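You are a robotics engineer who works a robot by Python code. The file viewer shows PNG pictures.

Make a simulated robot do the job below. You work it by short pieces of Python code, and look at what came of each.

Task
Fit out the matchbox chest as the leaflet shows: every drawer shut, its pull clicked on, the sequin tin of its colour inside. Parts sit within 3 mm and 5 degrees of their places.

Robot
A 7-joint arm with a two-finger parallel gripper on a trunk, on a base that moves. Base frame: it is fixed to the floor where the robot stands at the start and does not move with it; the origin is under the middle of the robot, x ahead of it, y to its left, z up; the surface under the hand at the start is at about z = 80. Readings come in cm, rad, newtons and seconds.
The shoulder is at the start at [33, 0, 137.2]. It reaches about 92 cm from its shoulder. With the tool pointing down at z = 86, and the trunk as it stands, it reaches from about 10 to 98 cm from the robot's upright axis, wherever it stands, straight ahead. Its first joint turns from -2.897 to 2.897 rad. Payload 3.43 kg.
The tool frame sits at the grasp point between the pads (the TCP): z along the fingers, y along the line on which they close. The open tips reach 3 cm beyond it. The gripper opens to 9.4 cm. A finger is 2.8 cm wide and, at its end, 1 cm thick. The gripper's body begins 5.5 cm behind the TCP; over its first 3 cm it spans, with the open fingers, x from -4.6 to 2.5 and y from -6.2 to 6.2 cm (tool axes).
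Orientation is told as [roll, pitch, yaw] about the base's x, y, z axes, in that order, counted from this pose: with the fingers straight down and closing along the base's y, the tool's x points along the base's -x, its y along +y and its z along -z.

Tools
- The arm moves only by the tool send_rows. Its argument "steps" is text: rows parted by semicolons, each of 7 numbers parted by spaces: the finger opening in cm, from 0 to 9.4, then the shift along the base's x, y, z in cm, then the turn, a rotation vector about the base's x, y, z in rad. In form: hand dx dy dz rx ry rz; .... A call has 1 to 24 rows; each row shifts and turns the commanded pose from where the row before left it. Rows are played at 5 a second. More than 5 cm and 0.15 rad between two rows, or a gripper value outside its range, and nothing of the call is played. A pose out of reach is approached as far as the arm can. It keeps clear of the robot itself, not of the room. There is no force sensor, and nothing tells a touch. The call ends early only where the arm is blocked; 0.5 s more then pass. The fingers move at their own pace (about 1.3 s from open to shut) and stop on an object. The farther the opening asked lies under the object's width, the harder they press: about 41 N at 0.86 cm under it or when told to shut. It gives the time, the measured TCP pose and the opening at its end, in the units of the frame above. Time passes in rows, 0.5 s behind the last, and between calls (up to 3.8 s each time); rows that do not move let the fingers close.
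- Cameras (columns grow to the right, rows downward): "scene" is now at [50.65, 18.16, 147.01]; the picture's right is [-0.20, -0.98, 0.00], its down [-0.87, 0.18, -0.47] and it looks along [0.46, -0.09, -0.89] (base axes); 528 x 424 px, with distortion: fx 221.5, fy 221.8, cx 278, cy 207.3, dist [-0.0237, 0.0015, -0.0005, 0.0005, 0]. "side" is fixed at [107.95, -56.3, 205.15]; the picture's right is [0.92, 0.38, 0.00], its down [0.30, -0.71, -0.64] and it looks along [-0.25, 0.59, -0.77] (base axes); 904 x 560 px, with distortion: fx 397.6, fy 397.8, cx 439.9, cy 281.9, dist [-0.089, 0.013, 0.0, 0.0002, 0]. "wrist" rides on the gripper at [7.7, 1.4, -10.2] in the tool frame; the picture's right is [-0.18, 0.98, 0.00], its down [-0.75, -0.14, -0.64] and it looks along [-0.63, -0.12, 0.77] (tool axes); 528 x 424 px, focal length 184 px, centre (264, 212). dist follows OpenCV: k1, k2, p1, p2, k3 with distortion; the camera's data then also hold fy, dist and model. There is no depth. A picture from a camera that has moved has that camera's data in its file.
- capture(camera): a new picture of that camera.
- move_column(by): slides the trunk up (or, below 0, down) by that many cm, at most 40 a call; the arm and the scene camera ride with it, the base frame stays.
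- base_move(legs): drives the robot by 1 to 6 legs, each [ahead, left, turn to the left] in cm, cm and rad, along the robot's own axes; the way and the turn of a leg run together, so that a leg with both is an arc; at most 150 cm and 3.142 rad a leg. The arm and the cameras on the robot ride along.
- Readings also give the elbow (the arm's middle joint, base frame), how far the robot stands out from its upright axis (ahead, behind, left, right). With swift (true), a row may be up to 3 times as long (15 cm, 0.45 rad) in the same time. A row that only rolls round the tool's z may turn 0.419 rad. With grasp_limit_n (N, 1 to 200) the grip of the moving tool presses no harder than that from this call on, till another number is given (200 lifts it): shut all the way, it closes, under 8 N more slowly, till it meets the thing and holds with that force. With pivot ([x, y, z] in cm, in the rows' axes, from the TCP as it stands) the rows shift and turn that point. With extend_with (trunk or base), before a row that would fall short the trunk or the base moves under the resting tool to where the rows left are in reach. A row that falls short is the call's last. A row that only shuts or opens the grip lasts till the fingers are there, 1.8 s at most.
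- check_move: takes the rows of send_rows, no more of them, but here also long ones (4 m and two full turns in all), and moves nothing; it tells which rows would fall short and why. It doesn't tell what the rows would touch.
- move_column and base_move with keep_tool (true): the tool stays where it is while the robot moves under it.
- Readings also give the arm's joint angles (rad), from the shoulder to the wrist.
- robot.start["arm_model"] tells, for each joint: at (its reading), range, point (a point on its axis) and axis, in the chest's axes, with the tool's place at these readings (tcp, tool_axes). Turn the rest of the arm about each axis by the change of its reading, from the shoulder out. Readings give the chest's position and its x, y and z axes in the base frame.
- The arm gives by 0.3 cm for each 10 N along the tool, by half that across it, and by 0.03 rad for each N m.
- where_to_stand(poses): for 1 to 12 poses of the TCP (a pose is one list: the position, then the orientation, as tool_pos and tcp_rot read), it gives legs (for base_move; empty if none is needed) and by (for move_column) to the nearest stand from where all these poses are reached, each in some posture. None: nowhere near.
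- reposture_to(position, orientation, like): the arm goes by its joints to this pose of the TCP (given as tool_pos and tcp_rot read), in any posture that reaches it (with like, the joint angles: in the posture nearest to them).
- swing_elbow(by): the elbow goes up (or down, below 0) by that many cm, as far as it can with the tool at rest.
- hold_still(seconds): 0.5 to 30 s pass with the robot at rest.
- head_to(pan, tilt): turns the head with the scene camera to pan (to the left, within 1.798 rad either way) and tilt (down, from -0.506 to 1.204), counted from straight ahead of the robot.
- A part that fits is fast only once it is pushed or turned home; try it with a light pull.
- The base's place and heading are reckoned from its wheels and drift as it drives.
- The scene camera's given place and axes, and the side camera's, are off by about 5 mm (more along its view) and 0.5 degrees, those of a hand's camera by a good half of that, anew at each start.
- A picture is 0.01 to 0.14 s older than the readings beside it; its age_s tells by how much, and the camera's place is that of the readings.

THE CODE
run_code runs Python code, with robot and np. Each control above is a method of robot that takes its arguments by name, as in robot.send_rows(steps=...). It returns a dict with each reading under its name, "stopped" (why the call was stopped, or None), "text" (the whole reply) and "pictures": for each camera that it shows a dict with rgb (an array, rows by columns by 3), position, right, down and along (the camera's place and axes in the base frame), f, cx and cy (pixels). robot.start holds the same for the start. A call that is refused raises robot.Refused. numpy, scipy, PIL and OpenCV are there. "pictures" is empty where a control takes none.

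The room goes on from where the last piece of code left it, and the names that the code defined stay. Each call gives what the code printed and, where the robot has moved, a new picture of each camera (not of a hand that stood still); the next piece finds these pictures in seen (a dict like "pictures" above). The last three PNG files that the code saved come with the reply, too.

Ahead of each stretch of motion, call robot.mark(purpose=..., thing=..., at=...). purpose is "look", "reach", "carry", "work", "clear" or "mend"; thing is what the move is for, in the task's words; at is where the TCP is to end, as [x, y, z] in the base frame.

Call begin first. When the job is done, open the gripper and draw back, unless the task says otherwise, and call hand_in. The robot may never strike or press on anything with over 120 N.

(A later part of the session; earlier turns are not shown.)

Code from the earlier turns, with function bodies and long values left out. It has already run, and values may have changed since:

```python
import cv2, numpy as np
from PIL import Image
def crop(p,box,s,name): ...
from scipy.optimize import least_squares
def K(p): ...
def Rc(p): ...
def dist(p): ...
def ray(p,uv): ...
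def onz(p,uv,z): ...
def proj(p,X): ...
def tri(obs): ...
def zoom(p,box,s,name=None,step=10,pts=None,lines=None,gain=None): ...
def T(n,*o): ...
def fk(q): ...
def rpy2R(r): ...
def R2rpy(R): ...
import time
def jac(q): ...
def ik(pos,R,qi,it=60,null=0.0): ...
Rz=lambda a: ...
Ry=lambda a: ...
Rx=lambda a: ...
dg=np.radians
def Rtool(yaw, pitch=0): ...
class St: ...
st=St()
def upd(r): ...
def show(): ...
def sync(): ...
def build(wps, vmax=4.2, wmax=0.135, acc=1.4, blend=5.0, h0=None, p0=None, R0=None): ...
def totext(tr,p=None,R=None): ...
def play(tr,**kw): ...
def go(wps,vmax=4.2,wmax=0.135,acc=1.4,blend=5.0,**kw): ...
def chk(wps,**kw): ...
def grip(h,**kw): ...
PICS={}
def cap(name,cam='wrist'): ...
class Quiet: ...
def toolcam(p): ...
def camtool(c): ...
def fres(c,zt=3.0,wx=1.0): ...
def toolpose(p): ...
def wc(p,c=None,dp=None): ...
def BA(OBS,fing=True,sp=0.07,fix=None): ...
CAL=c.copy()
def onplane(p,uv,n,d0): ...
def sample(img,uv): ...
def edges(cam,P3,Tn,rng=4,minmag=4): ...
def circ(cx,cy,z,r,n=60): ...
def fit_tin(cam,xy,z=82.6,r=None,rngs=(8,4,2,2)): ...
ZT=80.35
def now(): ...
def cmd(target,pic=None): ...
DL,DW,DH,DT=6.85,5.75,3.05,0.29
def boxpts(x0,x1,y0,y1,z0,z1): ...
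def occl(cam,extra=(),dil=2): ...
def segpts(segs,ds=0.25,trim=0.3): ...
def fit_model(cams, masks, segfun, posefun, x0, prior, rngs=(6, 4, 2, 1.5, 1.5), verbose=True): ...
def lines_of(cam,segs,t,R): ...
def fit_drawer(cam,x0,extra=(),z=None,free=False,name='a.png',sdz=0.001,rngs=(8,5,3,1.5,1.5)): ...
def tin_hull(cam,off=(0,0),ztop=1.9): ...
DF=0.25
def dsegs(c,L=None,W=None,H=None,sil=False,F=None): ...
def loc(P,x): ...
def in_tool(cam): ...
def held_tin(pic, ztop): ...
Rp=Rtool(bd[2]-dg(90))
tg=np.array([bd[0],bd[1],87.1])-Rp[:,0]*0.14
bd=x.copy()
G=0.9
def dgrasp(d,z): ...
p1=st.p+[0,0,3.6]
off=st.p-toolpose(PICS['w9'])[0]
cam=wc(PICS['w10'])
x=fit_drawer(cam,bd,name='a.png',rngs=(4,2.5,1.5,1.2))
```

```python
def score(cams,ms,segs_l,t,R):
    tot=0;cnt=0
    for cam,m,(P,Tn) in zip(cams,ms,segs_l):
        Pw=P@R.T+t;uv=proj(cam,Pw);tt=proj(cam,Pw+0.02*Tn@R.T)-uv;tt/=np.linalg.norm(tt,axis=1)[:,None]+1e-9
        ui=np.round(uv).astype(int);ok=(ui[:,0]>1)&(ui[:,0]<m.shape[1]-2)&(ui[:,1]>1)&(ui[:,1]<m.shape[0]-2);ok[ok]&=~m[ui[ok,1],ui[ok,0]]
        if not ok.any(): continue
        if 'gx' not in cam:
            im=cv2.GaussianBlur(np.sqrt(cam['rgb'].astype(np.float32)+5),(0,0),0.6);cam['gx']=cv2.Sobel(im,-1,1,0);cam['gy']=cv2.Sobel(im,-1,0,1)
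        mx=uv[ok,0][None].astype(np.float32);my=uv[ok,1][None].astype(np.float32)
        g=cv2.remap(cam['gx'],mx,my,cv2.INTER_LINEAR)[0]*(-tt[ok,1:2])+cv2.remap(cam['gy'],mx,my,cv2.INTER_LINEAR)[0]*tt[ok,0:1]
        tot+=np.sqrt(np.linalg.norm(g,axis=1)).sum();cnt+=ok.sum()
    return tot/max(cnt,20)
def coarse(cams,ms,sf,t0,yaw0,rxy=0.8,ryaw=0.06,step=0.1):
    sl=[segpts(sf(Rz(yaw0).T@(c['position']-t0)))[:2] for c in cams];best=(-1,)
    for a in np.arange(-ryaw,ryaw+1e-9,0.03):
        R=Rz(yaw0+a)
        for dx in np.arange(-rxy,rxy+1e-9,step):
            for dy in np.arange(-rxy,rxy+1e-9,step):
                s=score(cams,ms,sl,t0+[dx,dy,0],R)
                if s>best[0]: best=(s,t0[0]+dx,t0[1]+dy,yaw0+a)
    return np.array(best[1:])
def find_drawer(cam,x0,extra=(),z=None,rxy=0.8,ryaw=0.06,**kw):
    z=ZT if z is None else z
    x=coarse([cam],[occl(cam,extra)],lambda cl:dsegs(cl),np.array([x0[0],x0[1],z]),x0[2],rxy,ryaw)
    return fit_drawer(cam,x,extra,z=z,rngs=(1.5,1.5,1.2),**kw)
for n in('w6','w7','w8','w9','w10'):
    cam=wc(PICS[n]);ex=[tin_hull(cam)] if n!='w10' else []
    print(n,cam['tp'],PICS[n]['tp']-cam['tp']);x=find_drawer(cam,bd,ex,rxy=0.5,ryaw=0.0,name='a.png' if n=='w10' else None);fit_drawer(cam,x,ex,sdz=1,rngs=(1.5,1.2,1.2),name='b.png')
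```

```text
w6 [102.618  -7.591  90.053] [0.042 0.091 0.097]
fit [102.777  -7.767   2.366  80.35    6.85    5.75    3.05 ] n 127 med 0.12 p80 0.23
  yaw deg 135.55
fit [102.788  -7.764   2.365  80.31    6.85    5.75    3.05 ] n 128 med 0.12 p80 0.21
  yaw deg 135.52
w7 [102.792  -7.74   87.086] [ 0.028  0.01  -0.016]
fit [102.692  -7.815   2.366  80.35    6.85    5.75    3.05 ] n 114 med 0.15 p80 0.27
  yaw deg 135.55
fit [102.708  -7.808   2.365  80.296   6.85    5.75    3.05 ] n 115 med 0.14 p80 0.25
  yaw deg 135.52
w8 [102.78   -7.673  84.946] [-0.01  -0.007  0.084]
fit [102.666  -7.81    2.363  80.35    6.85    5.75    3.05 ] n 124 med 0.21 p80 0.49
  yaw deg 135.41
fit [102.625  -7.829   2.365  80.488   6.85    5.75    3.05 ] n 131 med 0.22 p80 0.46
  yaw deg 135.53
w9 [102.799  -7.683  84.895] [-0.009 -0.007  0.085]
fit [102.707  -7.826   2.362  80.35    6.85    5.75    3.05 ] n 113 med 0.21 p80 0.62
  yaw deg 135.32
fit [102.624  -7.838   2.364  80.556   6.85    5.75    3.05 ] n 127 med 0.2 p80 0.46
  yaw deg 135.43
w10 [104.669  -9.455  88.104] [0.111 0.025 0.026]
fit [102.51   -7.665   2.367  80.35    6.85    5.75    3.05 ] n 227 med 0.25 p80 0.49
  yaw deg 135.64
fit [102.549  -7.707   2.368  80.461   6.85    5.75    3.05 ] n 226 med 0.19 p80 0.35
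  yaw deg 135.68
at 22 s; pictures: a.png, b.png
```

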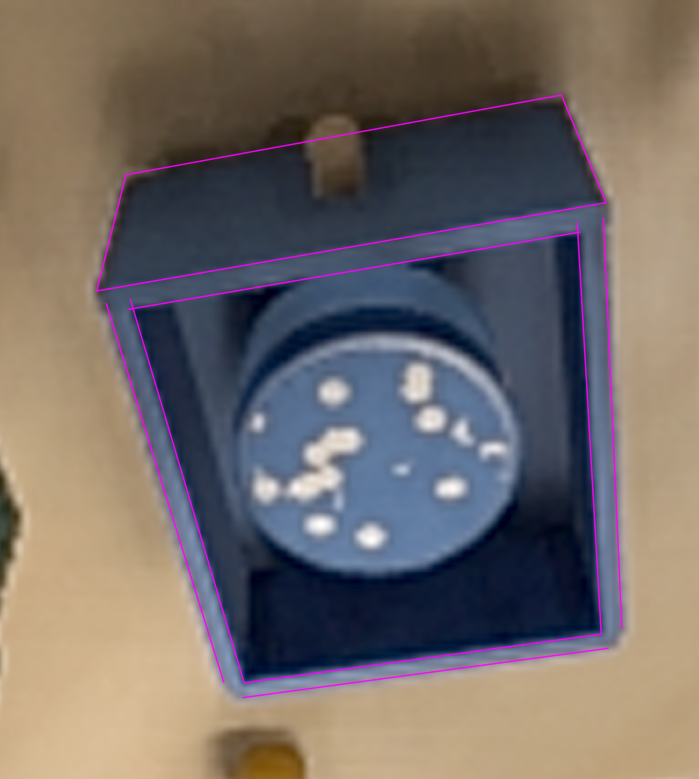

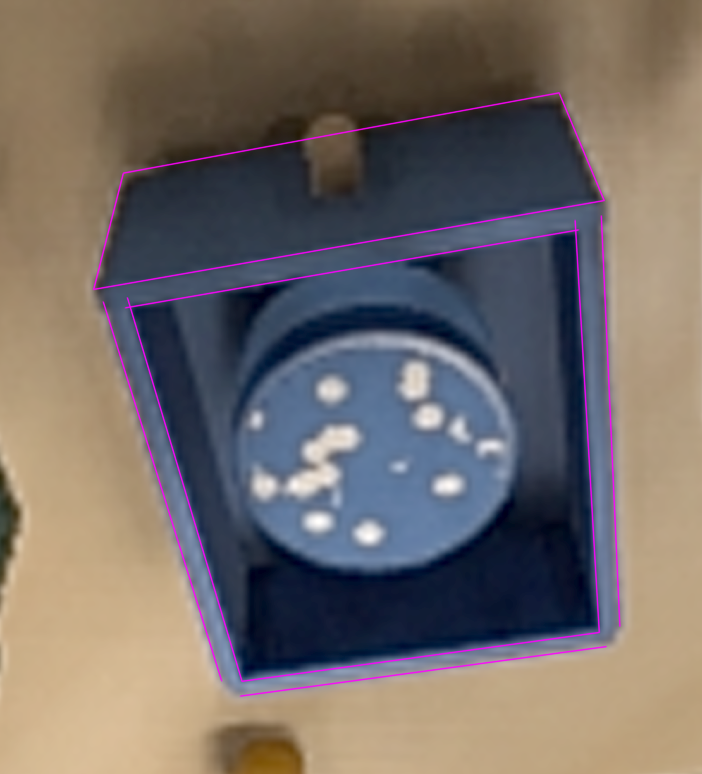

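```python
bd=np.array([102.53,-7.69,dg(135.66)])
tg=dgrasp(bd,84.3)
robot.mark(purpose='reach',thing='blue drawer',at=list(tg))
go([(cmd(tg,PICS['w10']),Rtool(bd[2]),6.8)],acc=1.0)
cap('w11')
grip(0,grasp_limit_n=25)
cap('w12')
for n,f in(('w11','b.png'),('w12','a.png')):
    cam=wc(PICS[n]);print(cam['tp']);x=find_drawer(cam,bd,rxy=0.4,ryaw=0.0,name=None);x=fit_drawer(cam,x,sdz=1,rngs=(1.5,1.2,1.2),name=f)
    print('tcp in drawer',Rz(x[2]).T@(cam['tp']-x[[0,1,3]]))
```

```text
t 22.7 stop None tcp [104.33  -9.47  84.51] rpy [0.002, 0.002, 2.368] gap 6.77 err [-0.091  0.006  0.148] [-0.003 -0.     0.   ] 
  q [ 0.7    1.26  -2.114  1.297  1.374 -0.983 -1.625] elbow [77.61, -20.1, 123.89] chest [ 49.1   -0.15 137.02] base [16.67, -0.19, -0.004]
t 23.8 stop None tcp [104.33  -9.46  84.49] rpy [0.002, 0.002, 2.368] gap 5.76 err [-0.091  0.016  0.128] [-0.003 -0.     0.   ] 
  q [ 0.693  1.267 -2.128  1.297  1.386 -0.97  -1.623] elbow [77.73, -19.94, 124.27] chest [ 48.91  -0.23 137.12] base [16.67, -0.18, -0.004]
[104.37   -9.522  84.426]
fit [102.483  -7.676   2.363  80.35    6.85    5.75    3.05 ] n 136 med 0.39 p80 1.02
  yaw deg 135.41
fit [102.585  -7.746   2.365  80.55    6.85    5.75    3.05 ] n 135 med 0.18 p80 0.37
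  yaw deg 135.51
tcp in drawer [-2.518  0.016  3.876]
[104.369  -9.511  84.409]
fit [102.295  -7.537   2.375  80.35    6.85    5.75    3.05 ] n 96 med 0.28 p80 1.34
  yaw deg 136.1
fit [102.434  -7.629   2.378  80.611   6.85    5.75    3.05 ] n 96 med 0.2 p80 0.47
  yaw deg 136.23
tcp in drawer [-2.7    0.02   3.798]
at 24 s; pictures: scene, wrist, side, b.png, a.png
```

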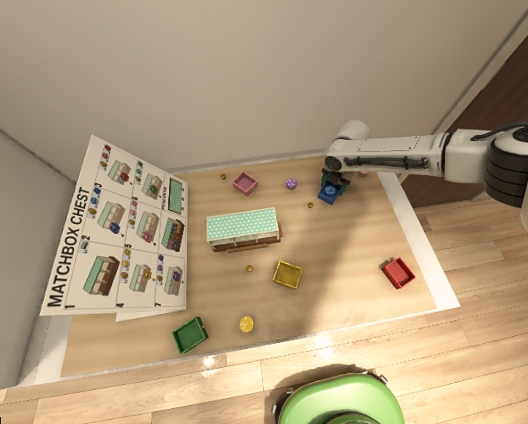

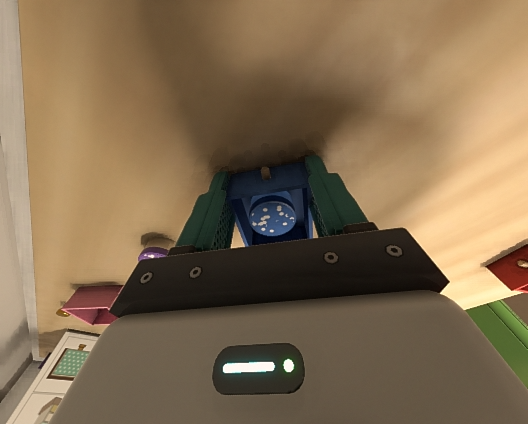

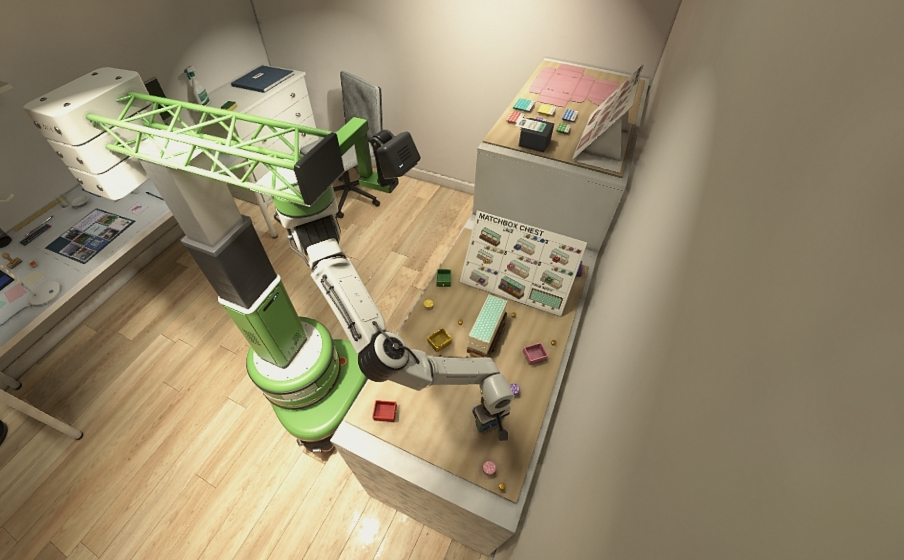

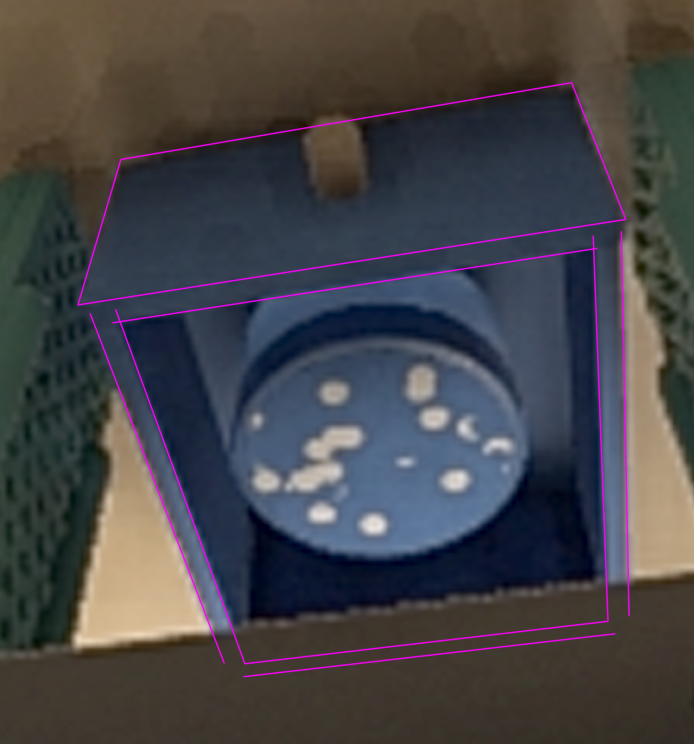

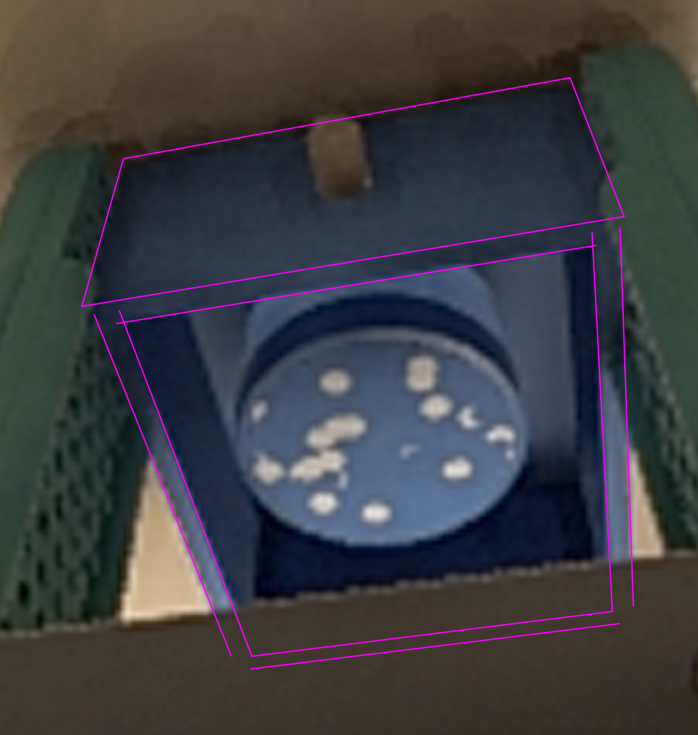

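```python
Image.fromarray(np.hstack([zoom(PICS[n],(215,145,325,255),7,gain=0.55,step=10) for n in('w11','w12')])).save('b.png')
```

```text
at 24 s; pictures: b.png
```

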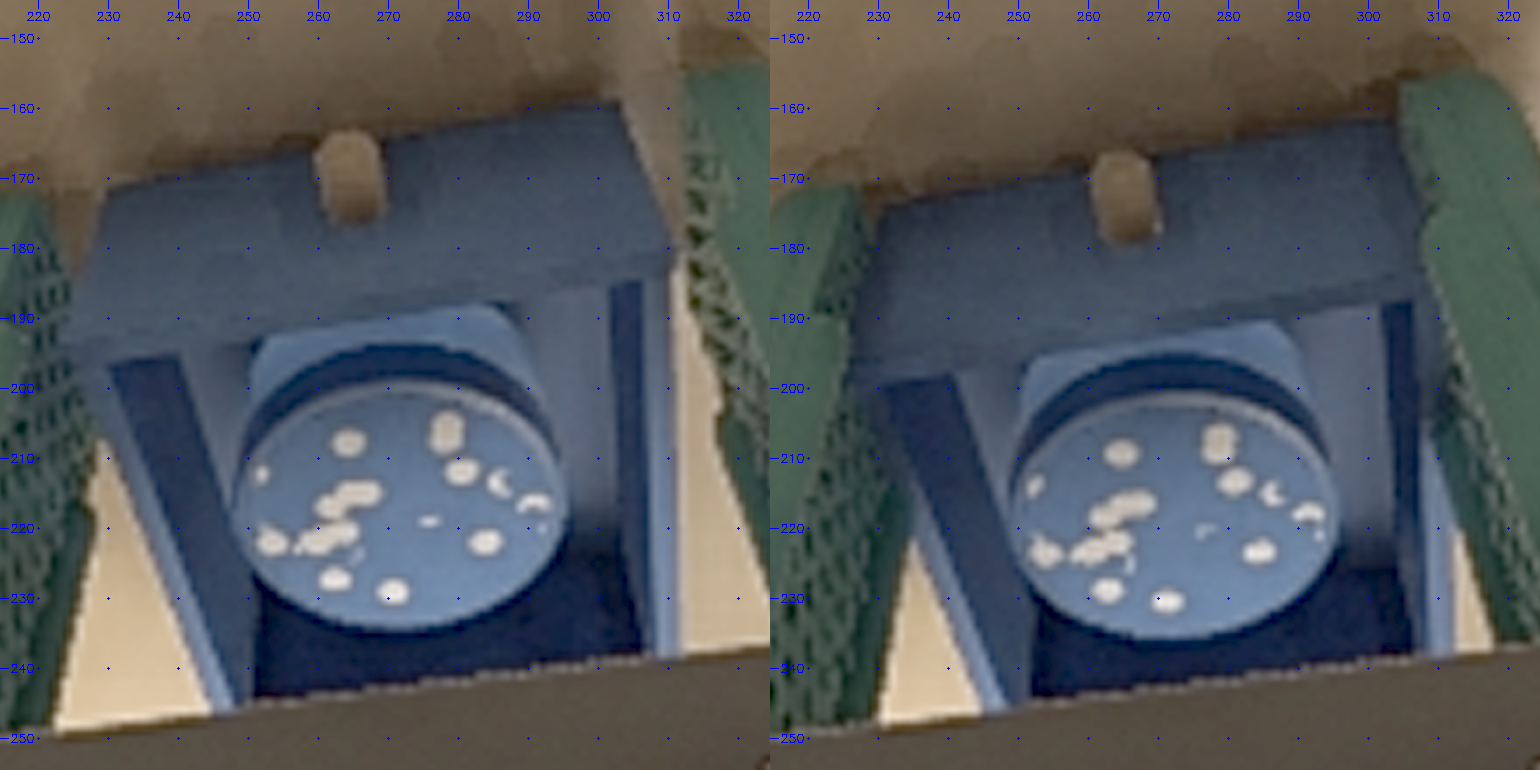

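```python
def shift(a,b,box):
    x0,y0,x1,y1=box;g=lambda p:cv2.cvtColor(p['rgb'],cv2.COLOR_RGB2GRAY).astype(np.float32)
    A=g(a)[y0:y1,x0:x1];B=g(b)[y0:y1,x0:x1];M=np.eye(2,3,dtype=np.float32)
    try: cc,M=cv2.findTransformECC(A,B,M,cv2.MOTION_TRANSLATION,(3,100,1e-5),None,3);return np.round(M[:,2],2),round(cc,3)
    except Exception as e: return None
for nm,box in dict(purple=(132,228,168,252),pink=(58,280,108,325),red=(480,235,527,300),wall=(10,100,50,200),tin=(255,203,292,232),pin=(256,160,275,183),body=(320,245,345,270)).items(): print(nm,shift(PICS['w11'],PICS['w12'],box))
for n in('w11','w12'):print(PICS[n]['position'],PICS[n]['along'],PICS[n]['age_s'])
p=cap('w12b');print(shift(PICS['w12'],p,(255,203,292,232)),shift(PICS['w12'],p,(132,228,168,252)))
```

```text
purple (array([-0.35,  0.47], dtype=float32), 0.968)
pink (array([-0.37,  0.49], dtype=float32), 0.926)
red (array([0.51, 0.23], dtype=float32), 0.997)
wall (array([-0.19,  7.44], dtype=float32), 0.77)
tin (array([0.47, 1.49], dtype=float32), 0.941)
pin (array([0.43, 3.06], dtype=float32), 0.954)
body (array([0.01, 0.01], dtype=float32), 0.999)
[108.91 -15.96  94.56] [-0.369  0.523 -0.768] 0.1
[108.91 -15.94  94.55] [-0.37   0.522 -0.768] 0.088
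(array([ 0., -0.], dtype=float32), 1.0) (array([0.01, 0.  ], dtype=float32), 1.0)
at 24 s; pictures: none, as the robot has not moved
```

```python
robot.mark(purpose='carry',thing='blue drawer',at=[81,29.6,87.6])
w=[(st.p+[0,0,5],st.R,0,2.5),([91,-5,95],Rtool(dg(65)),0,12),([83,12,97],Rtool(dg(8)),0)]
chk(w)
go(w,vmax=3.5)
cap('w13')
zoom(PICS['w13'],(200,60,528,290),4.5,'a.png',gain=0.7)
```

```text
21 rows; every row is in reach
  my ik [ 0.78  1.15 -2.02  2.29  0.97 -1.54  1.48] 0.0 elbow [ 75. -21. 121.] lowest 121
t 28.4 stop None tcp [82.78 11.96 96.92] rpy [0.0, 0.002, 0.139] gap 5.76 err [-0.22 -0.04 -0.08] [-0.     0.002 -0.001] 
  q [ 0.829  1.019 -1.962  2.293  0.915 -1.674  1.398] elbow [72.45, -20.52, 116.51] chest [ 48.9   -0.23 137.1 ] base [16.67, -0.19, -0.004]
at 28 s; pictures: scene, wrist, side, a.png
```

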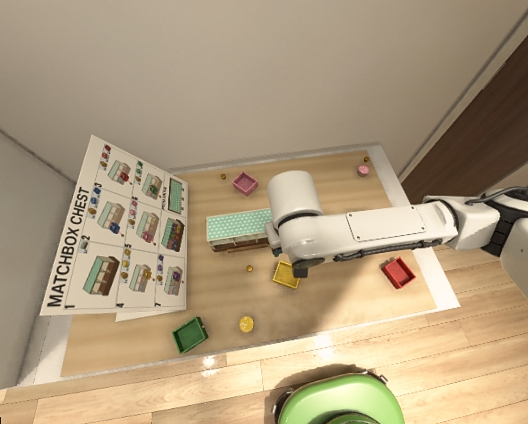

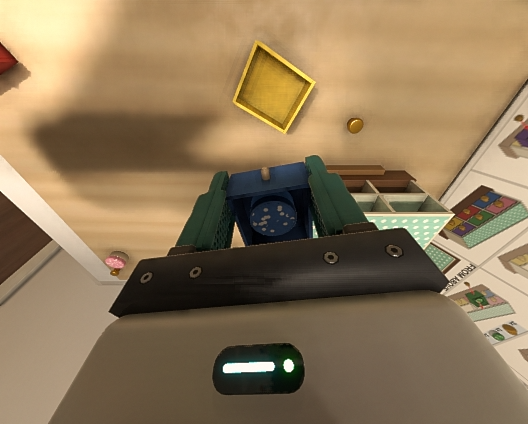

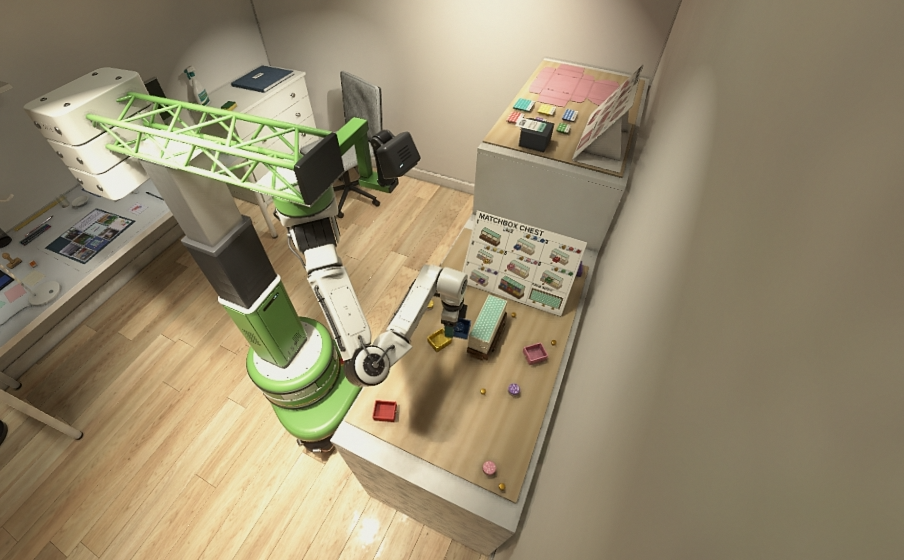

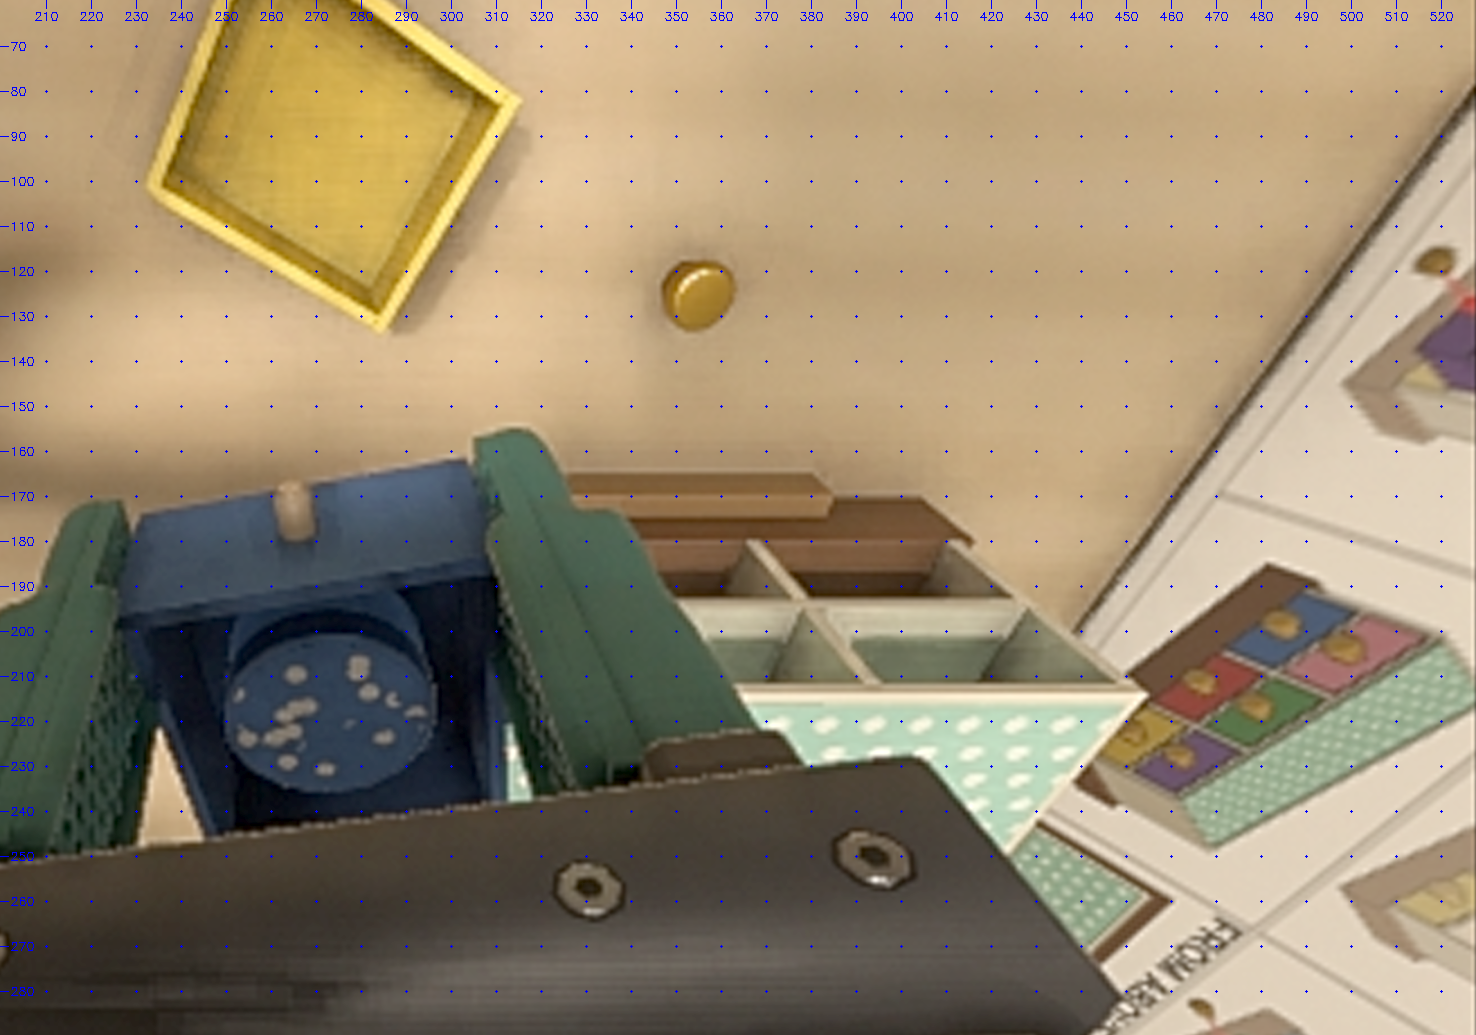

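```python
zoom(PICS['w13'],(335,158,460,235),12,'a.png',gain=0.7,step=5)
zoom(PICS['w7'],(430,160,528,300),9,'b.png',gain=0.7,step=10)
zoom(PICS['w1'],(388,68,528,136),11,'c.png',gain=1.0,step=10)
```

```text
at 28 s; pictures: a.png, b.png, c.png
```

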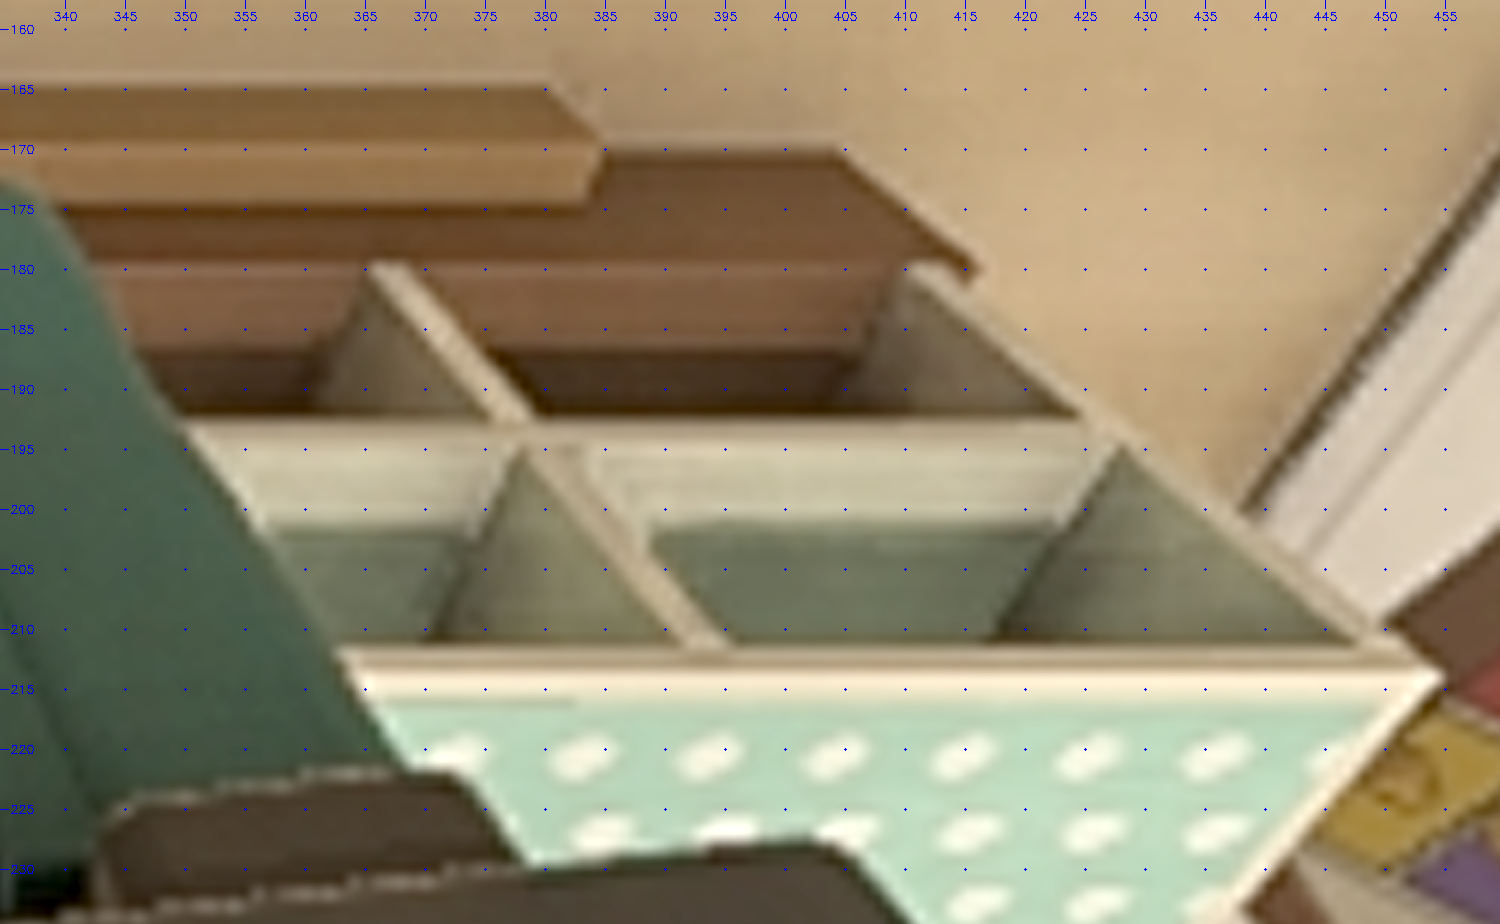

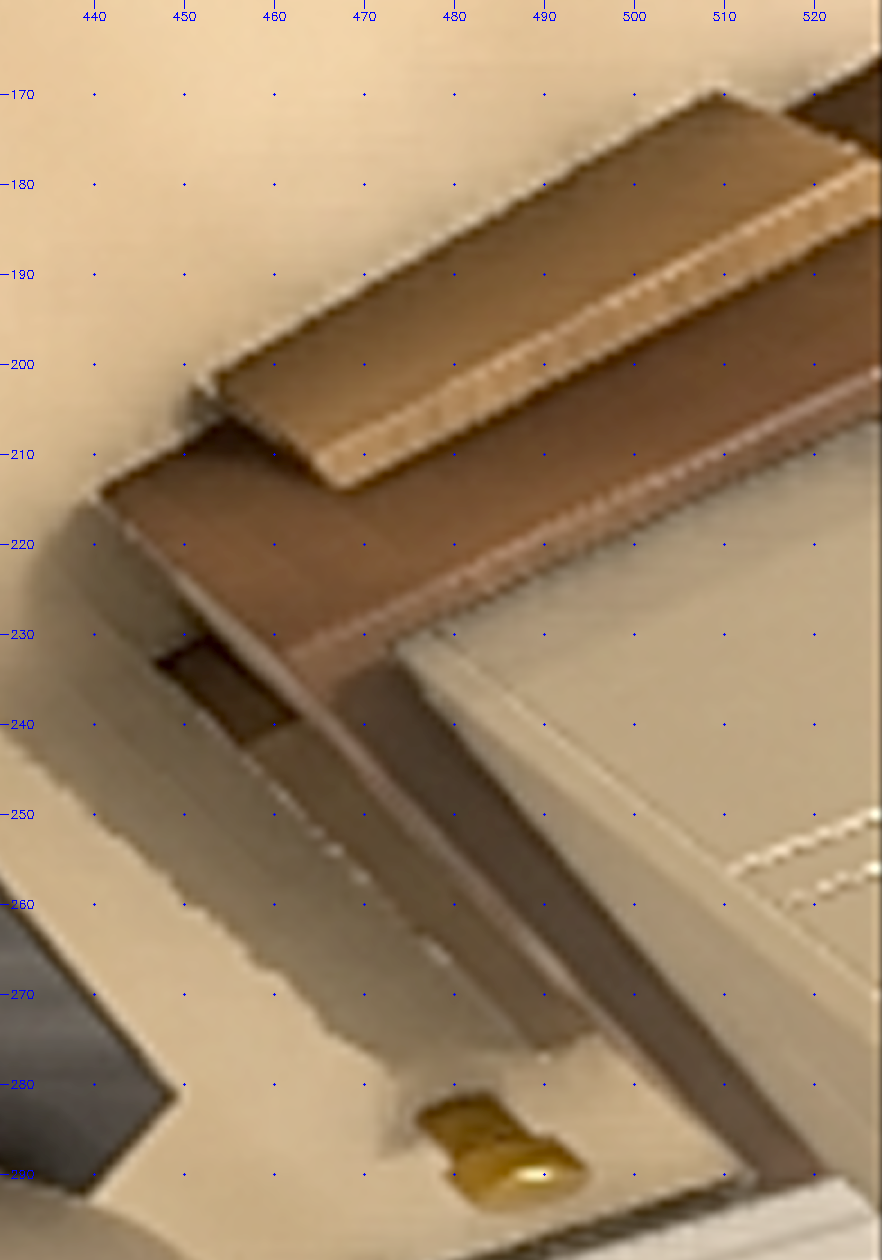

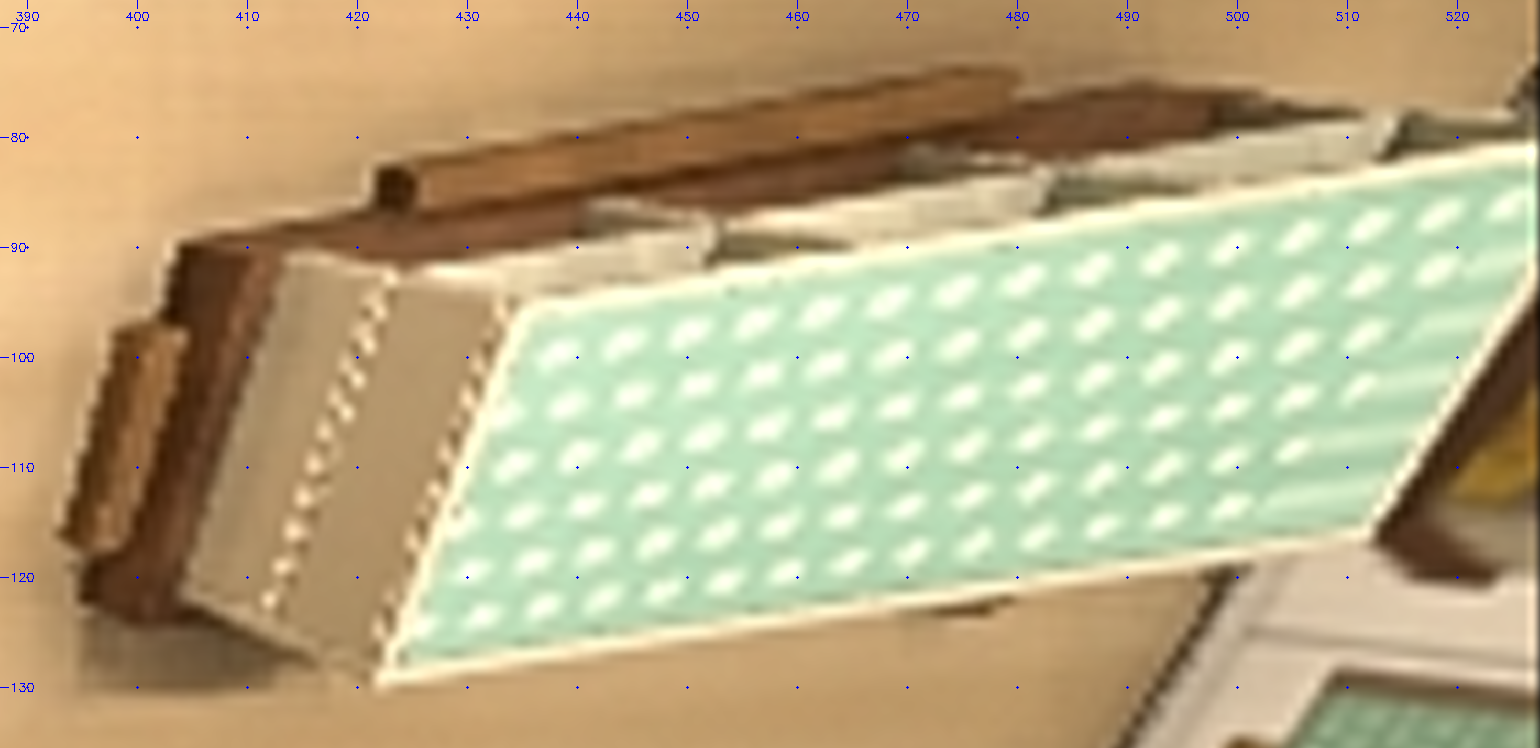

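```python
CN=['x','y','yaw','zt','z0','hs','t','ws','D','pm','Dp','tb']
c0=np.array([89.3,22.8,dg(-2.2),80.35,3.2,3.4,0.3,5.95,7.3,0.5,8.0,0.3])
def cenv(v):
    e=dict(zip(CN,v));e['hw']=1.5*e['ws']+2*e['t'];e['z1']=e['z0']+e['hs'];e['z2']=e['z1']+e['t'];e['z3']=e['z2']+e['hs'];e['z4']=e['z3']+e['t'];return e
CO=[('w13','0,hw+pm,0',404.3,170),('w13','0,hw+pm,z0',416.7,179.5),('w13','0,hw-t,z0',409.5,179.5),('w13','0,hw,z0',412.7,179.5),('w13','0,ws/2,z0',365,179.4),('w13','0,ws/2+t,z0',368.2,179.4),
('w13','0,hw-t,z1',425.3,192.4),('w13','0,ws/2+t,z1',379.5,192.4),('w13','0,ws/2,z1',375.8,192.4),('w13','0,hw-t,z2',428,194.4),('w13','0,ws/2,z2',378,194.4),('w13','0,hw-t,z3',448.5,211.3),('w13','0,ws/2+t,z3',396.3,211.3),('w13','0,ws/2,z3',392,211.3),('w13','0,hw,z4',455.2,213.5),
('w1','0,-hw,z4',434,94.3),('w1','D,-hw,z4',421.6,130.2),('w1','D,hw,z4',512.2,116.7),('w1','0,-hw,z0',412.8,90.3),('w1','D,-hw,z0',403.7,121.8),('w1','0,-hw-pm,0',403.6,89.6),
('w2','0,-hw-pm,0',261.8,212.3),('w2','0,-hw,z0',264.3,225.5),('w2','0,-hw+t,z0',266.7,225.6),
('w6','0,-hw-pm,0',501,149.3),('w6','Dp,-hw-pm,0',422,199),('w6','Dp,-hw-pm,z0',438.5,213.3),('w6','D,-hw,z0',449.3,212.7),('w6','D-tb,-hw,z1',478.8,231),('w6','D-tb,-hw,z2',483,234),('w6','D-tb,-hw,z3',519,263.5),
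('w7','Dp,-hw-pm,0',440.3,214.3),('w7','Dp,-hw-pm,z0',461.5,232.5),('w7','D,-hw,z0',473.5,231.3),('w7','D-tb,-hw,z1',510.5,256.5),('w7','D-tb,-hw,z2',515,260.7)]
def cfit(CO,c0,freecal=False):
    names=sorted({o[0] for o in CO})
    def f(x):
        e=cenv(x[:12]);dp=x[18:].reshape(-1,6);cal=CAL+x[12:18];cams={n:wc(PICS[n],cal,dp[i]) for i,n in enumerate(names)};R=Rz(e['yaw']);t=np.array([e['x'],e['y'],e['zt']])
        r=[(proj(cams[n],R@np.array(eval(ex,{},e),float)+t)[0]-[u,v])/0.35 for n,ex,u,v in CO]
        return np.r_[np.concatenate(r),(dp[:,:3]/0.09).ravel(),(dp[:,3:]/0.0015).ravel(),(fres(cal,3,0.97)/0.4 if freecal else []),x[12:15]/(0.3 if freecal else 1e-4),x[15:18]/(0.005 if freecal else 1e-5)]
    s=least_squares(f,np.r_[c0,np.zeros(6+6*len(names))],loss='soft_l1',f_scale=1.5,x_scale='jac');sd=np.sqrt(np.diag(np.linalg.inv(s.jac.T@s.jac)))
    print({k:(round(float(a),3),round(float(b),3)) for k,a,b in zip(CN,s.x,sd)},'yaw',np.degrees(s.x[2]),'cost',s.cost,'dcal',s.x[12:18]);print(names,s.x[18:].reshape(-1,6)[:,:3]);print(np.round(s.fun[:2*len(CO)]*0.35,1))
    return s.x
xc=cfit(CO,c0);xc2=cfit(CO,c0,True)
```

```text
{'x': (89.281, 0.061), 'y': (22.851, 0.089), 'yaw': (-0.039, 0.003), 'zt': (80.6, 0.086), 'z0': (2.928, 0.034), 'hs': (3.309, 0.02), 't': (0.433, 0.016), 'ws': (5.889, 0.037), 'D': (7.086, 0.043), 'pm': (0.557, 0.033), 'Dp': (7.917, 0.04), 'tb': (0.313, 0.033)} yaw -2.247509650800981 cost 27.17589811540224 dcal [ 0. -0.  0.  0. -0.  0.]
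['w1', 'w13', 'w2', 'w6', 'w7'] [[-0.021  0.059 -0.02 ]
 [-0.017  0.02   0.005]
 [-0.029 -0.033 -0.028]
 [ 0.012 -0.018  0.001]
 [ 0.059 -0.025  0.043]]
[ 0.3 -0.3  0.1 -0.2  0.3 -0.1  0.1 -0.2  0.1  0.1 -0.   0.1  0.3  0.1  0.   0.2  0.3  0.2 -0.1 -0.  -0.2  0.1 -0.3 -0.1 -0.6 -0.  -0.2 -0.  -0.1  0.2  0.7
  1.1 -0.1 -0.6 -0.3  0.   0.3  0.3 -0.3 -0.5  0.1 -0.2 -0.4 -0.2  0.1 -0.3  0.1  0.4  0.  -0.   0.1 -0.3  0.5  0.4 -0.1 -1.2 -0.1  0.  -0.3  0.3  0.1  0.1
  0.   0.1 -0.2  0.6 -0.6 -0.4 -0.  -0.   0.7 -0. ]
{'x': (89.204, 0.087), 'y': (22.842, 0.096), 'yaw': (-0.039, 0.003), 'zt': (80.556, 0.11), 'z0': (2.927, 0.034), 'hs': (3.314, 0.02), 't': (0.431, 0.016), 'ws': (5.883, 0.038), 'D': (7.116, 0.045), 'pm': (0.567, 0.033), 'Dp': (7.944, 0.042), 'tb': (0.295, 0.033)} yaw -2.2416576213291903 cost 28.46481645977672 dcal [-0.065 -0.011 -0.039  0.001 -0.005  0.001]
['w1', 'w13', 'w2', 'w6', 'w7'] [[ 0.051  0.035 -0.014]
 [-0.04   0.024 -0.01 ]
 [-0.037 -0.01  -0.025]
 [-0.006 -0.028  0.01 ]
 [ 0.033 -0.02   0.041]]
[ 0.2 -0.1  0.1 -0.1  0.2 -0.1  0.  -0.1  0.1  0.1 -0.1  0.1  0.3  0.1  0.   0.2  0.3  0.2 -0.1 -0.  -0.3  0.1 -0.2 -0.2 -0.5 -0.1 -0.1 -0.1  0.1  0.1  0.7
  0.9  0.  -0.5 -0.4  0.   0.2  0.3 -0.3 -0.3  0.  -0.1 -0.4 -0.1  0.2 -0.4  0.2  0.4  0.  -0.1  0.1 -0.2  0.5  0.4 -0.1 -1.2 -0.2  0.1 -0.4  0.3  0.2  0.1
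  0.   0.1 -0.1  0.5 -0.5 -0.4 -0.1 -0.   0.7 -0. ]
at 28 s; pictures: none, as the robot has not moved
```

```python
PAR=dict(zt=80.5,z0=3.0,hs=3.35,t=0.4,ws=5.92,D=7.1,pm=0.56,Dp=7.92,cl=6.0,cg=0.1,cw=0.8,chh=1.4,csl=2.4,L=6.85,W=5.75,H=3.05,F=0.25,T=0.29)
def chest_geom(e,filled=()):
    t,ws,D,pm,Dp,z0=e['t'],e['ws'],e['D'],e['pm'],e['Dp'],e['z0'];hw=1.5*ws+2*t;z1=z0+e['hs'];z2=z1+t;z3=z2+e['hs'];z4=z3+t;P=hw+pm
    cl,cg,cw,ch,cs=e['cl'],e['cg'],e['cw'],e['chh'],e['csl']
    B=[(0,Dp,-P,P,0,z0),(0,D,-hw,hw,z1,z2),(0,D,-hw,hw,z3,z4),(D-0.3,D,-hw,hw,z0,z4),(-cg-cw,-cg,-cl,cl,0,ch),(Dp+cg,Dp+cg+cw,-cl,cl,0,ch),(Dp/2-cs,Dp/2+cs,P+cg,P+cg+cw,0,ch),(Dp/2-cs,Dp/2+cs,-P-cg-cw,-P-cg,0,ch)]
    for k in range(4): B.append((0,D,-hw+k*(ws+t),-hw+k*(ws+t)+t,z0,z4))
    S=[]
    for r,(za,zb) in enumerate(((z0,z1),(z2,z3))):
        for k in range(3):
            a=hw-t-k*(ws+t);b=a-ws
            S+=[((0,a,za),(0,a,zb)),((0,b,za),(0,b,zb)),((0,a,zb),(0,b,zb)),((0,a,za),(0,b,za))]
    S+=[((0,-hw,z4),(0,hw,z4)),((D,-hw,z4),(D,hw,z4)),((0,-P,0),(0,-cl,0)),((0,P,0),(0,cl,0))]
    for s in(-1,1):
        S+=[((0,s*hw,z0),(0,s*hw,z4)),((0,s*hw,z4),(D,s*hw,z4)),((D,s*hw,z0),(D,s*hw,z4)),((0,s*hw,z0),(D,s*hw,z0)),((0,s*P,0),(0,s*P,z0)),((Dp,s*P,0),(Dp,s*P,z0)),((0,s*P,z0),(Dp,s*P,z0)),((0,s*P,0),(Dp,s*P,0)),((-cg-cw,s*cl,0),(-cg-cw,s*cl,ch)),((-cg-cw,s*cl,ch),(-cg,s*cl,ch))]
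    S+=[((-cg-cw,-cl,0),(-cg-cw,cl,0)),((-cg-cw,-cl,ch),(-cg-cw,cl,ch)),((-cg,-cl,ch),(-cg,cl,ch))]
    return np.array(S,float),np.array(B,float)
def drawer_geom(e):
    l,w,H,F,T=e['L']/2,e['W']/2,e['H'],e['F'],e['T'];c=0.35
    B=[(-l,-l+T,-w,w,0,H+F),(l-T,l,-w+0.2,w-0.2,0,H),(-l,l-c,-w,-w+T,0,H),(-l,l-c,w-T,w,0,H),(-l,l-c,-w,w,0,T)]
    S=[((-l,-w,0),(-l,w,0)),((-l,-w,H+F),(-l,w,H+F)),((-l+T,-w+T,H+F),(-l+T,w-T,H+F)),((l,-w+0.2,0),(l,w-0.2,0)),((l,-w+0.2,H),(l,w-0.2,H)),((l-T,-w+T,H),(l-T,w-T,H))]
    for s in(-1,1): S+=[((-l,s*w,0),(l-c,s*w,0)),((-l+T,s*w,H),(l-c,s*w,H)),((-l+T,s*(w-T),H),(l-T,s*(w-T),H)),((-l,s*w,0),(-l,s*w,H+F))]
    return np.array(S,float),np.array(B,float)
def visible(P,c,B,eps=0.03):
    d=c-P;d/=np.linalg.norm(d,axis=1)[:,None];d[np.abs(d)<1e-9]=1e-9;v=np.ones(len(P),bool)
    for b in B:
        lo=b[0::2]+eps;hi=b[1::2]-eps;t1=(lo-P)/d;t2=(hi-P)/d;a=np.minimum(t1,t2).max(1);z=np.maximum(t1,t2).min(1);v&=~((z>a)&(z>0))
    return v
def collect(cam,m,geom,t,R,rng,ds=0.25,minmag=5,others=(),skip=()):
    S,B=geom;P,Tn,I=segpts(S,ds);lam=np.linalg.norm(P-S[I,0],axis=1)/np.linalg.norm(S[I,1]-S[I,0],axis=1)
    v=visible(P,R.T@(cam['position']-t),B)&~np.isin(I,skip);Pw=P@R.T+t;v&=((Pw-cam['position'])@cam['along']>2)
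    for (B2,t2,R2) in others: v&=visible((Pw-t2)@R2,R2.T@(cam['position']-t2),B2,-0.06)
    uv=proj(cam,Pw);ui=np.round(np.clip(uv,-1e4,1e4)).astype(int);v&=(ui[:,0]>2)&(ui[:,0]<m.shape[1]-3)&(ui[:,1]>2)&(ui[:,1]<m.shape[0]-3);v[v]&=~m[ui[v,1],ui[v,0]]
    if not v.any(): return I[:0],lam[:0],np.zeros((0,2)),np.zeros((0,2)),uv[:0]
    e,n,ok=edges(cam,Pw[v],Tn[v]@R.T,rng,minmag)
    return I[v][ok],lam[v][ok],e[ok],n[ok],uv[v]
def eres(cam,S,t,R,d):
    I,lam,e,n=d[:4];P=S[I,0]+(S[I,1]-S[I,0])*lam[:,None];return ((proj(cam,P@R.T+t)-e)*n).sum(1)
def joint(obs,poses,free,freecal=True,rngs=(2,1.5,1.2,1.2),sp=0.09):
    # obs: list of (pic,objname,extra hull fn); poses: objname->(x,y,yaw)
    pn=sorted({o[0] for o in obs});on=list(poses);nf=len(free)
    x=np.r_[[PAR[k] for k in free],np.zeros(6),np.concatenate([poses[o][:3] for o in on]),np.concatenate([PICS[n].get('dp',np.zeros(6)) for n in pn])];x0=x.copy()
    def unp(x):
        e=dict(PAR);e.update(zip(free,x[:nf]));cal=CAL+x[nf:nf+6];ps=dict(zip(on,x[nf+6:nf+6+3*len(on)].reshape(-1,3)));dp=x[nf+6+3*len(on):].reshape(-1,6)
        return e,cal,ps,dp,{n:wc(PICS[n],cal,dp[i]) for i,n in enumerate(pn)},{'c':chest_geom(e),'d':drawer_geom(e)}
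    for rng in rngs:
        e,cal,ps,dp,cams,g=unp(x);data=[]
        for n,o,ex in obs:
            data.append(collect(cams[n],occl(cams[n],ex(cams[n]) if ex else ()),g['c' if o=='chest' else 'd'],np.r_[ps[o][:2],e['zt']],Rz(ps[o][2]),rng))
        def f(x):
            e,cal,ps,dp,cams,g=unp(x)
            r=[eres(cams[n],g['c' if o=='chest' else 'd'][0],np.r_[ps[o][:2],e['zt']],Rz(ps[o][2]),d)/0.8 for (n,o,_),d in zip(obs,data)]
            return np.r_[np.concatenate(r),(dp[:,:3]/sp).ravel(),(dp[:,3:]/0.0015).ravel(),fres(cal,3,0.97)/0.4,x[nf:nf+3]/(0.3 if freecal else 1e-4),cal[3:]/0.005,(x[:nf]-x0[:nf])/0.5]
        s=least_squares(f,x,loss='cauchy',f_scale=0.7,x_scale='jac',max_nfev=25);x=s.x
    e,cal,ps,dp,cams,g=unp(x);sd=np.sqrt(np.diag(np.linalg.inv(s.jac.T@s.jac)))
    print({k:(round(float(e[k]),3),round(float(b),3)) for k,b in zip(free,sd)});print('cal',cal,sd[nf:nf+6]);print({k:(np.round(v[:2],3),round(np.degrees(v[2]),2)) for k,v in ps.items()});print(dict(zip(pn,np.round(dp[:,:3],2).tolist())))
    for (n,o,_),d in zip(obs,data):
        r=eres(cams[n],g['c' if o=='chest' else 'd'][0],np.r_[ps[o][:2],e['zt']],Rz(ps[o][2]),d)
        if len(r): print(n,o,len(r),round(np.median(np.abs(r)),2),end='; ')
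    return e,cal,ps,dict(zip(pn,dp)),cams,data
cam=wc(PICS['w13']);Rch=Rz(dg(-2.25));tch=np.array([89.28,22.85,80.6])
for uv,z in [((380,164.7),80.6),((385,169.5),82),((383.3,175),82)]: print(Rch.T@(onz(cam,uv,z)-tch))
cam=wc(PICS['w6'])
for uv,z in [((479,156),80.6),((431.5,187),80.6),((493,162),82),((496,166.5),82),((441,194),82),((445,197.5),82)]: print(Rch.T@(onz(cam,uv,z)-tch))
cam=wc(PICS['w2'])
for uv,z in [((285,216.7),80.6),((285,221.5),82),((283.5,225),82)]: print(Rch.T@(onz(cam,uv,z)-tch))
```

```text
[-0.799  6.081  0.   ]
[-0.721  6.159  1.4  ]
[0.173 6.283 1.4  ]
[  1.625 -11.21    0.   ]
[  6.417 -11.129   0.   ]
[  1.541 -11.038   1.4  ]
[  1.517 -10.182   1.4  ]
[  6.375 -10.976   1.4  ]
[  6.31  -10.065   1.4  ]
[-0.848 -6.058  0.   ]
[-0.93  -6.254  1.4  ]
[-0.11  -6.062  1.4  ]
at 28 s; pictures: none, as the robot has not moved
```

```python
PAR.update(zt=80.55,z0=2.95,hs=3.33,t=0.41,ws=5.91,cl=6.1,cg=0.03,cw=0.85,chh=1.5,csl=2.4)
HD=np.array([3.425-0.65,0,-3.88])
def held_hull(cam): 
    P=boxpts(-6.4,0.8,-2.9,2.9,0.5,3.95);return [P@cam['tR'].T+cam['tp']]
th=lambda cam:[tin_hull(cam)]
cam=wc(PICS['w13']);xy=find_drawer(cam,[78.45,12.85,dg(-121)],z=80.5,name=None)
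poses=dict(chest=[89.28,22.85,dg(-2.25)],yel=xy[:3],blue=[102.65,-7.75,dg(135.55)])
for n in('w1','w2','w13','w6','w7','w10','w11','w3'): PICS[n].pop('dp',None)
obs=[('w1','chest',None),('w2','chest',None),('w6','chest',th),('w7','chest',th),('w13','chest',held_hull),('w1','yel',None),('w2','yel',None),('w3','yel',None),('w13','yel',None),('w1','blue',None),('w2','blue',None),('w6','blue',th),('w7','blue',th),('w10','blue',None),('w11','blue',None)]
t0=time.time();e,cal,ps,dps,cams,data=joint(obs,poses,list(PAR),rngs=(2,2,1.5,1.2,1.2));print(time.time()-t0)
def over(cam,geom,t,R,box,s,name,m=None,gain=0.7):
    d=collect(cam,occl(cam) if m is None else m,geom,t,R,1.2,ds=0.2)
    im=zoom(cam,box,s,gain=gain,step=0)
    for u,v in d[4]: cv2.circle(im,(int(round(((u-int(box[0])+0.5)*s-0.5)*16)),int(round(((v-int(box[1])+0.5)*s-0.5)*16))),18,(255,0,255),-1,cv2.LINE_AA,4)
    if name: Image.fromarray(im).save(name)
    return im
over(cams['w13'],chest_geom(e),np.r_[ps['chest'][:2],e['zt']],Rz(ps['chest'][2]),(325,158,460,235),9,'a.png')
over(cams['w13'],drawer_geom(e),np.r_[ps['yel'][:2],e['zt']],Rz(ps['yel'][2]),(225,35,325,140),7,'b.png')
over(cams['w6'],chest_geom(e),np.r_[ps['chest'][:2],e['zt']],Rz(ps['chest'][2]),(410,140,528,290),6,'c.png');
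```

```text
fit [78.422 12.705 -2.111 80.5    6.85   5.75   3.05 ] n 182 med 0.2 p80 0.48
  yaw deg -120.94
{'zt': (80.605, 0.083), 'z0': (2.869, 0.024), 'hs': (3.386, 0.028), 't': (0.366, 0.02), 'ws': (5.848, 0.034), 'D': (7.145, 0.027), 'pm': (0.732, 0.03), 'Dp': (7.929, 0.033), 'cl': (6.091, 0.047), 'cg': (0.086, 0.027), 'cw': (0.807, 0.025), 'chh': (1.531, 0.04), 'csl': (2.4, 0.5), 'L': (6.764, 0.023), 'W': (5.77, 0.02), 'H': (2.972, 0.026), 'F': (0.205, 0.025), 'T': (0.297, 0.005)}
cal [-0.549 -0.438  0.689 -0.002 -0.004  0.001] [0.034 0.033 0.058 0.001 0.002 0.002]
{'chest': (array([89.173, 22.696]), np.float64(-2.22)), 'yel': (array([78.293, 12.658]), np.float64(-121.0)), 'blue': (array([102.628,  -7.761]), np.float64(135.57))}
{'w1': [-0.02, 0.73, 0.43], 'w10': [0.04, -0.03, 0.05], 'w11': [0.04, -0.02, 0.0], 'w13': [0.01, -0.01, -0.02], 'w2': [-0.03, 0.02, -0.04], 'w3': [0.04, -0.08, -0.0], 'w6': [-0.1, 0.05, -0.01], 'w7': [-0.02, 0.09, 0.02]}
w1 chest 930 0.2; w2 chest 194 0.15; w6 chest 150 0.26; w7 chest 89 0.26; w13 chest 400 0.14; w1 yel 215 0.15; w2 yel 162 0.08; w3 yel 74 0.09; w13 yel 182 0.06; w1 blue 170 0.32; w2 blue 225 0.1; w6 blue 125 0.13; w7 blue 109 0.13; w10 blue 223 0.14; w11 blue 130 0.15; 28.501827239990234
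at 28 s; pictures: a.png, b.png, c.png
```

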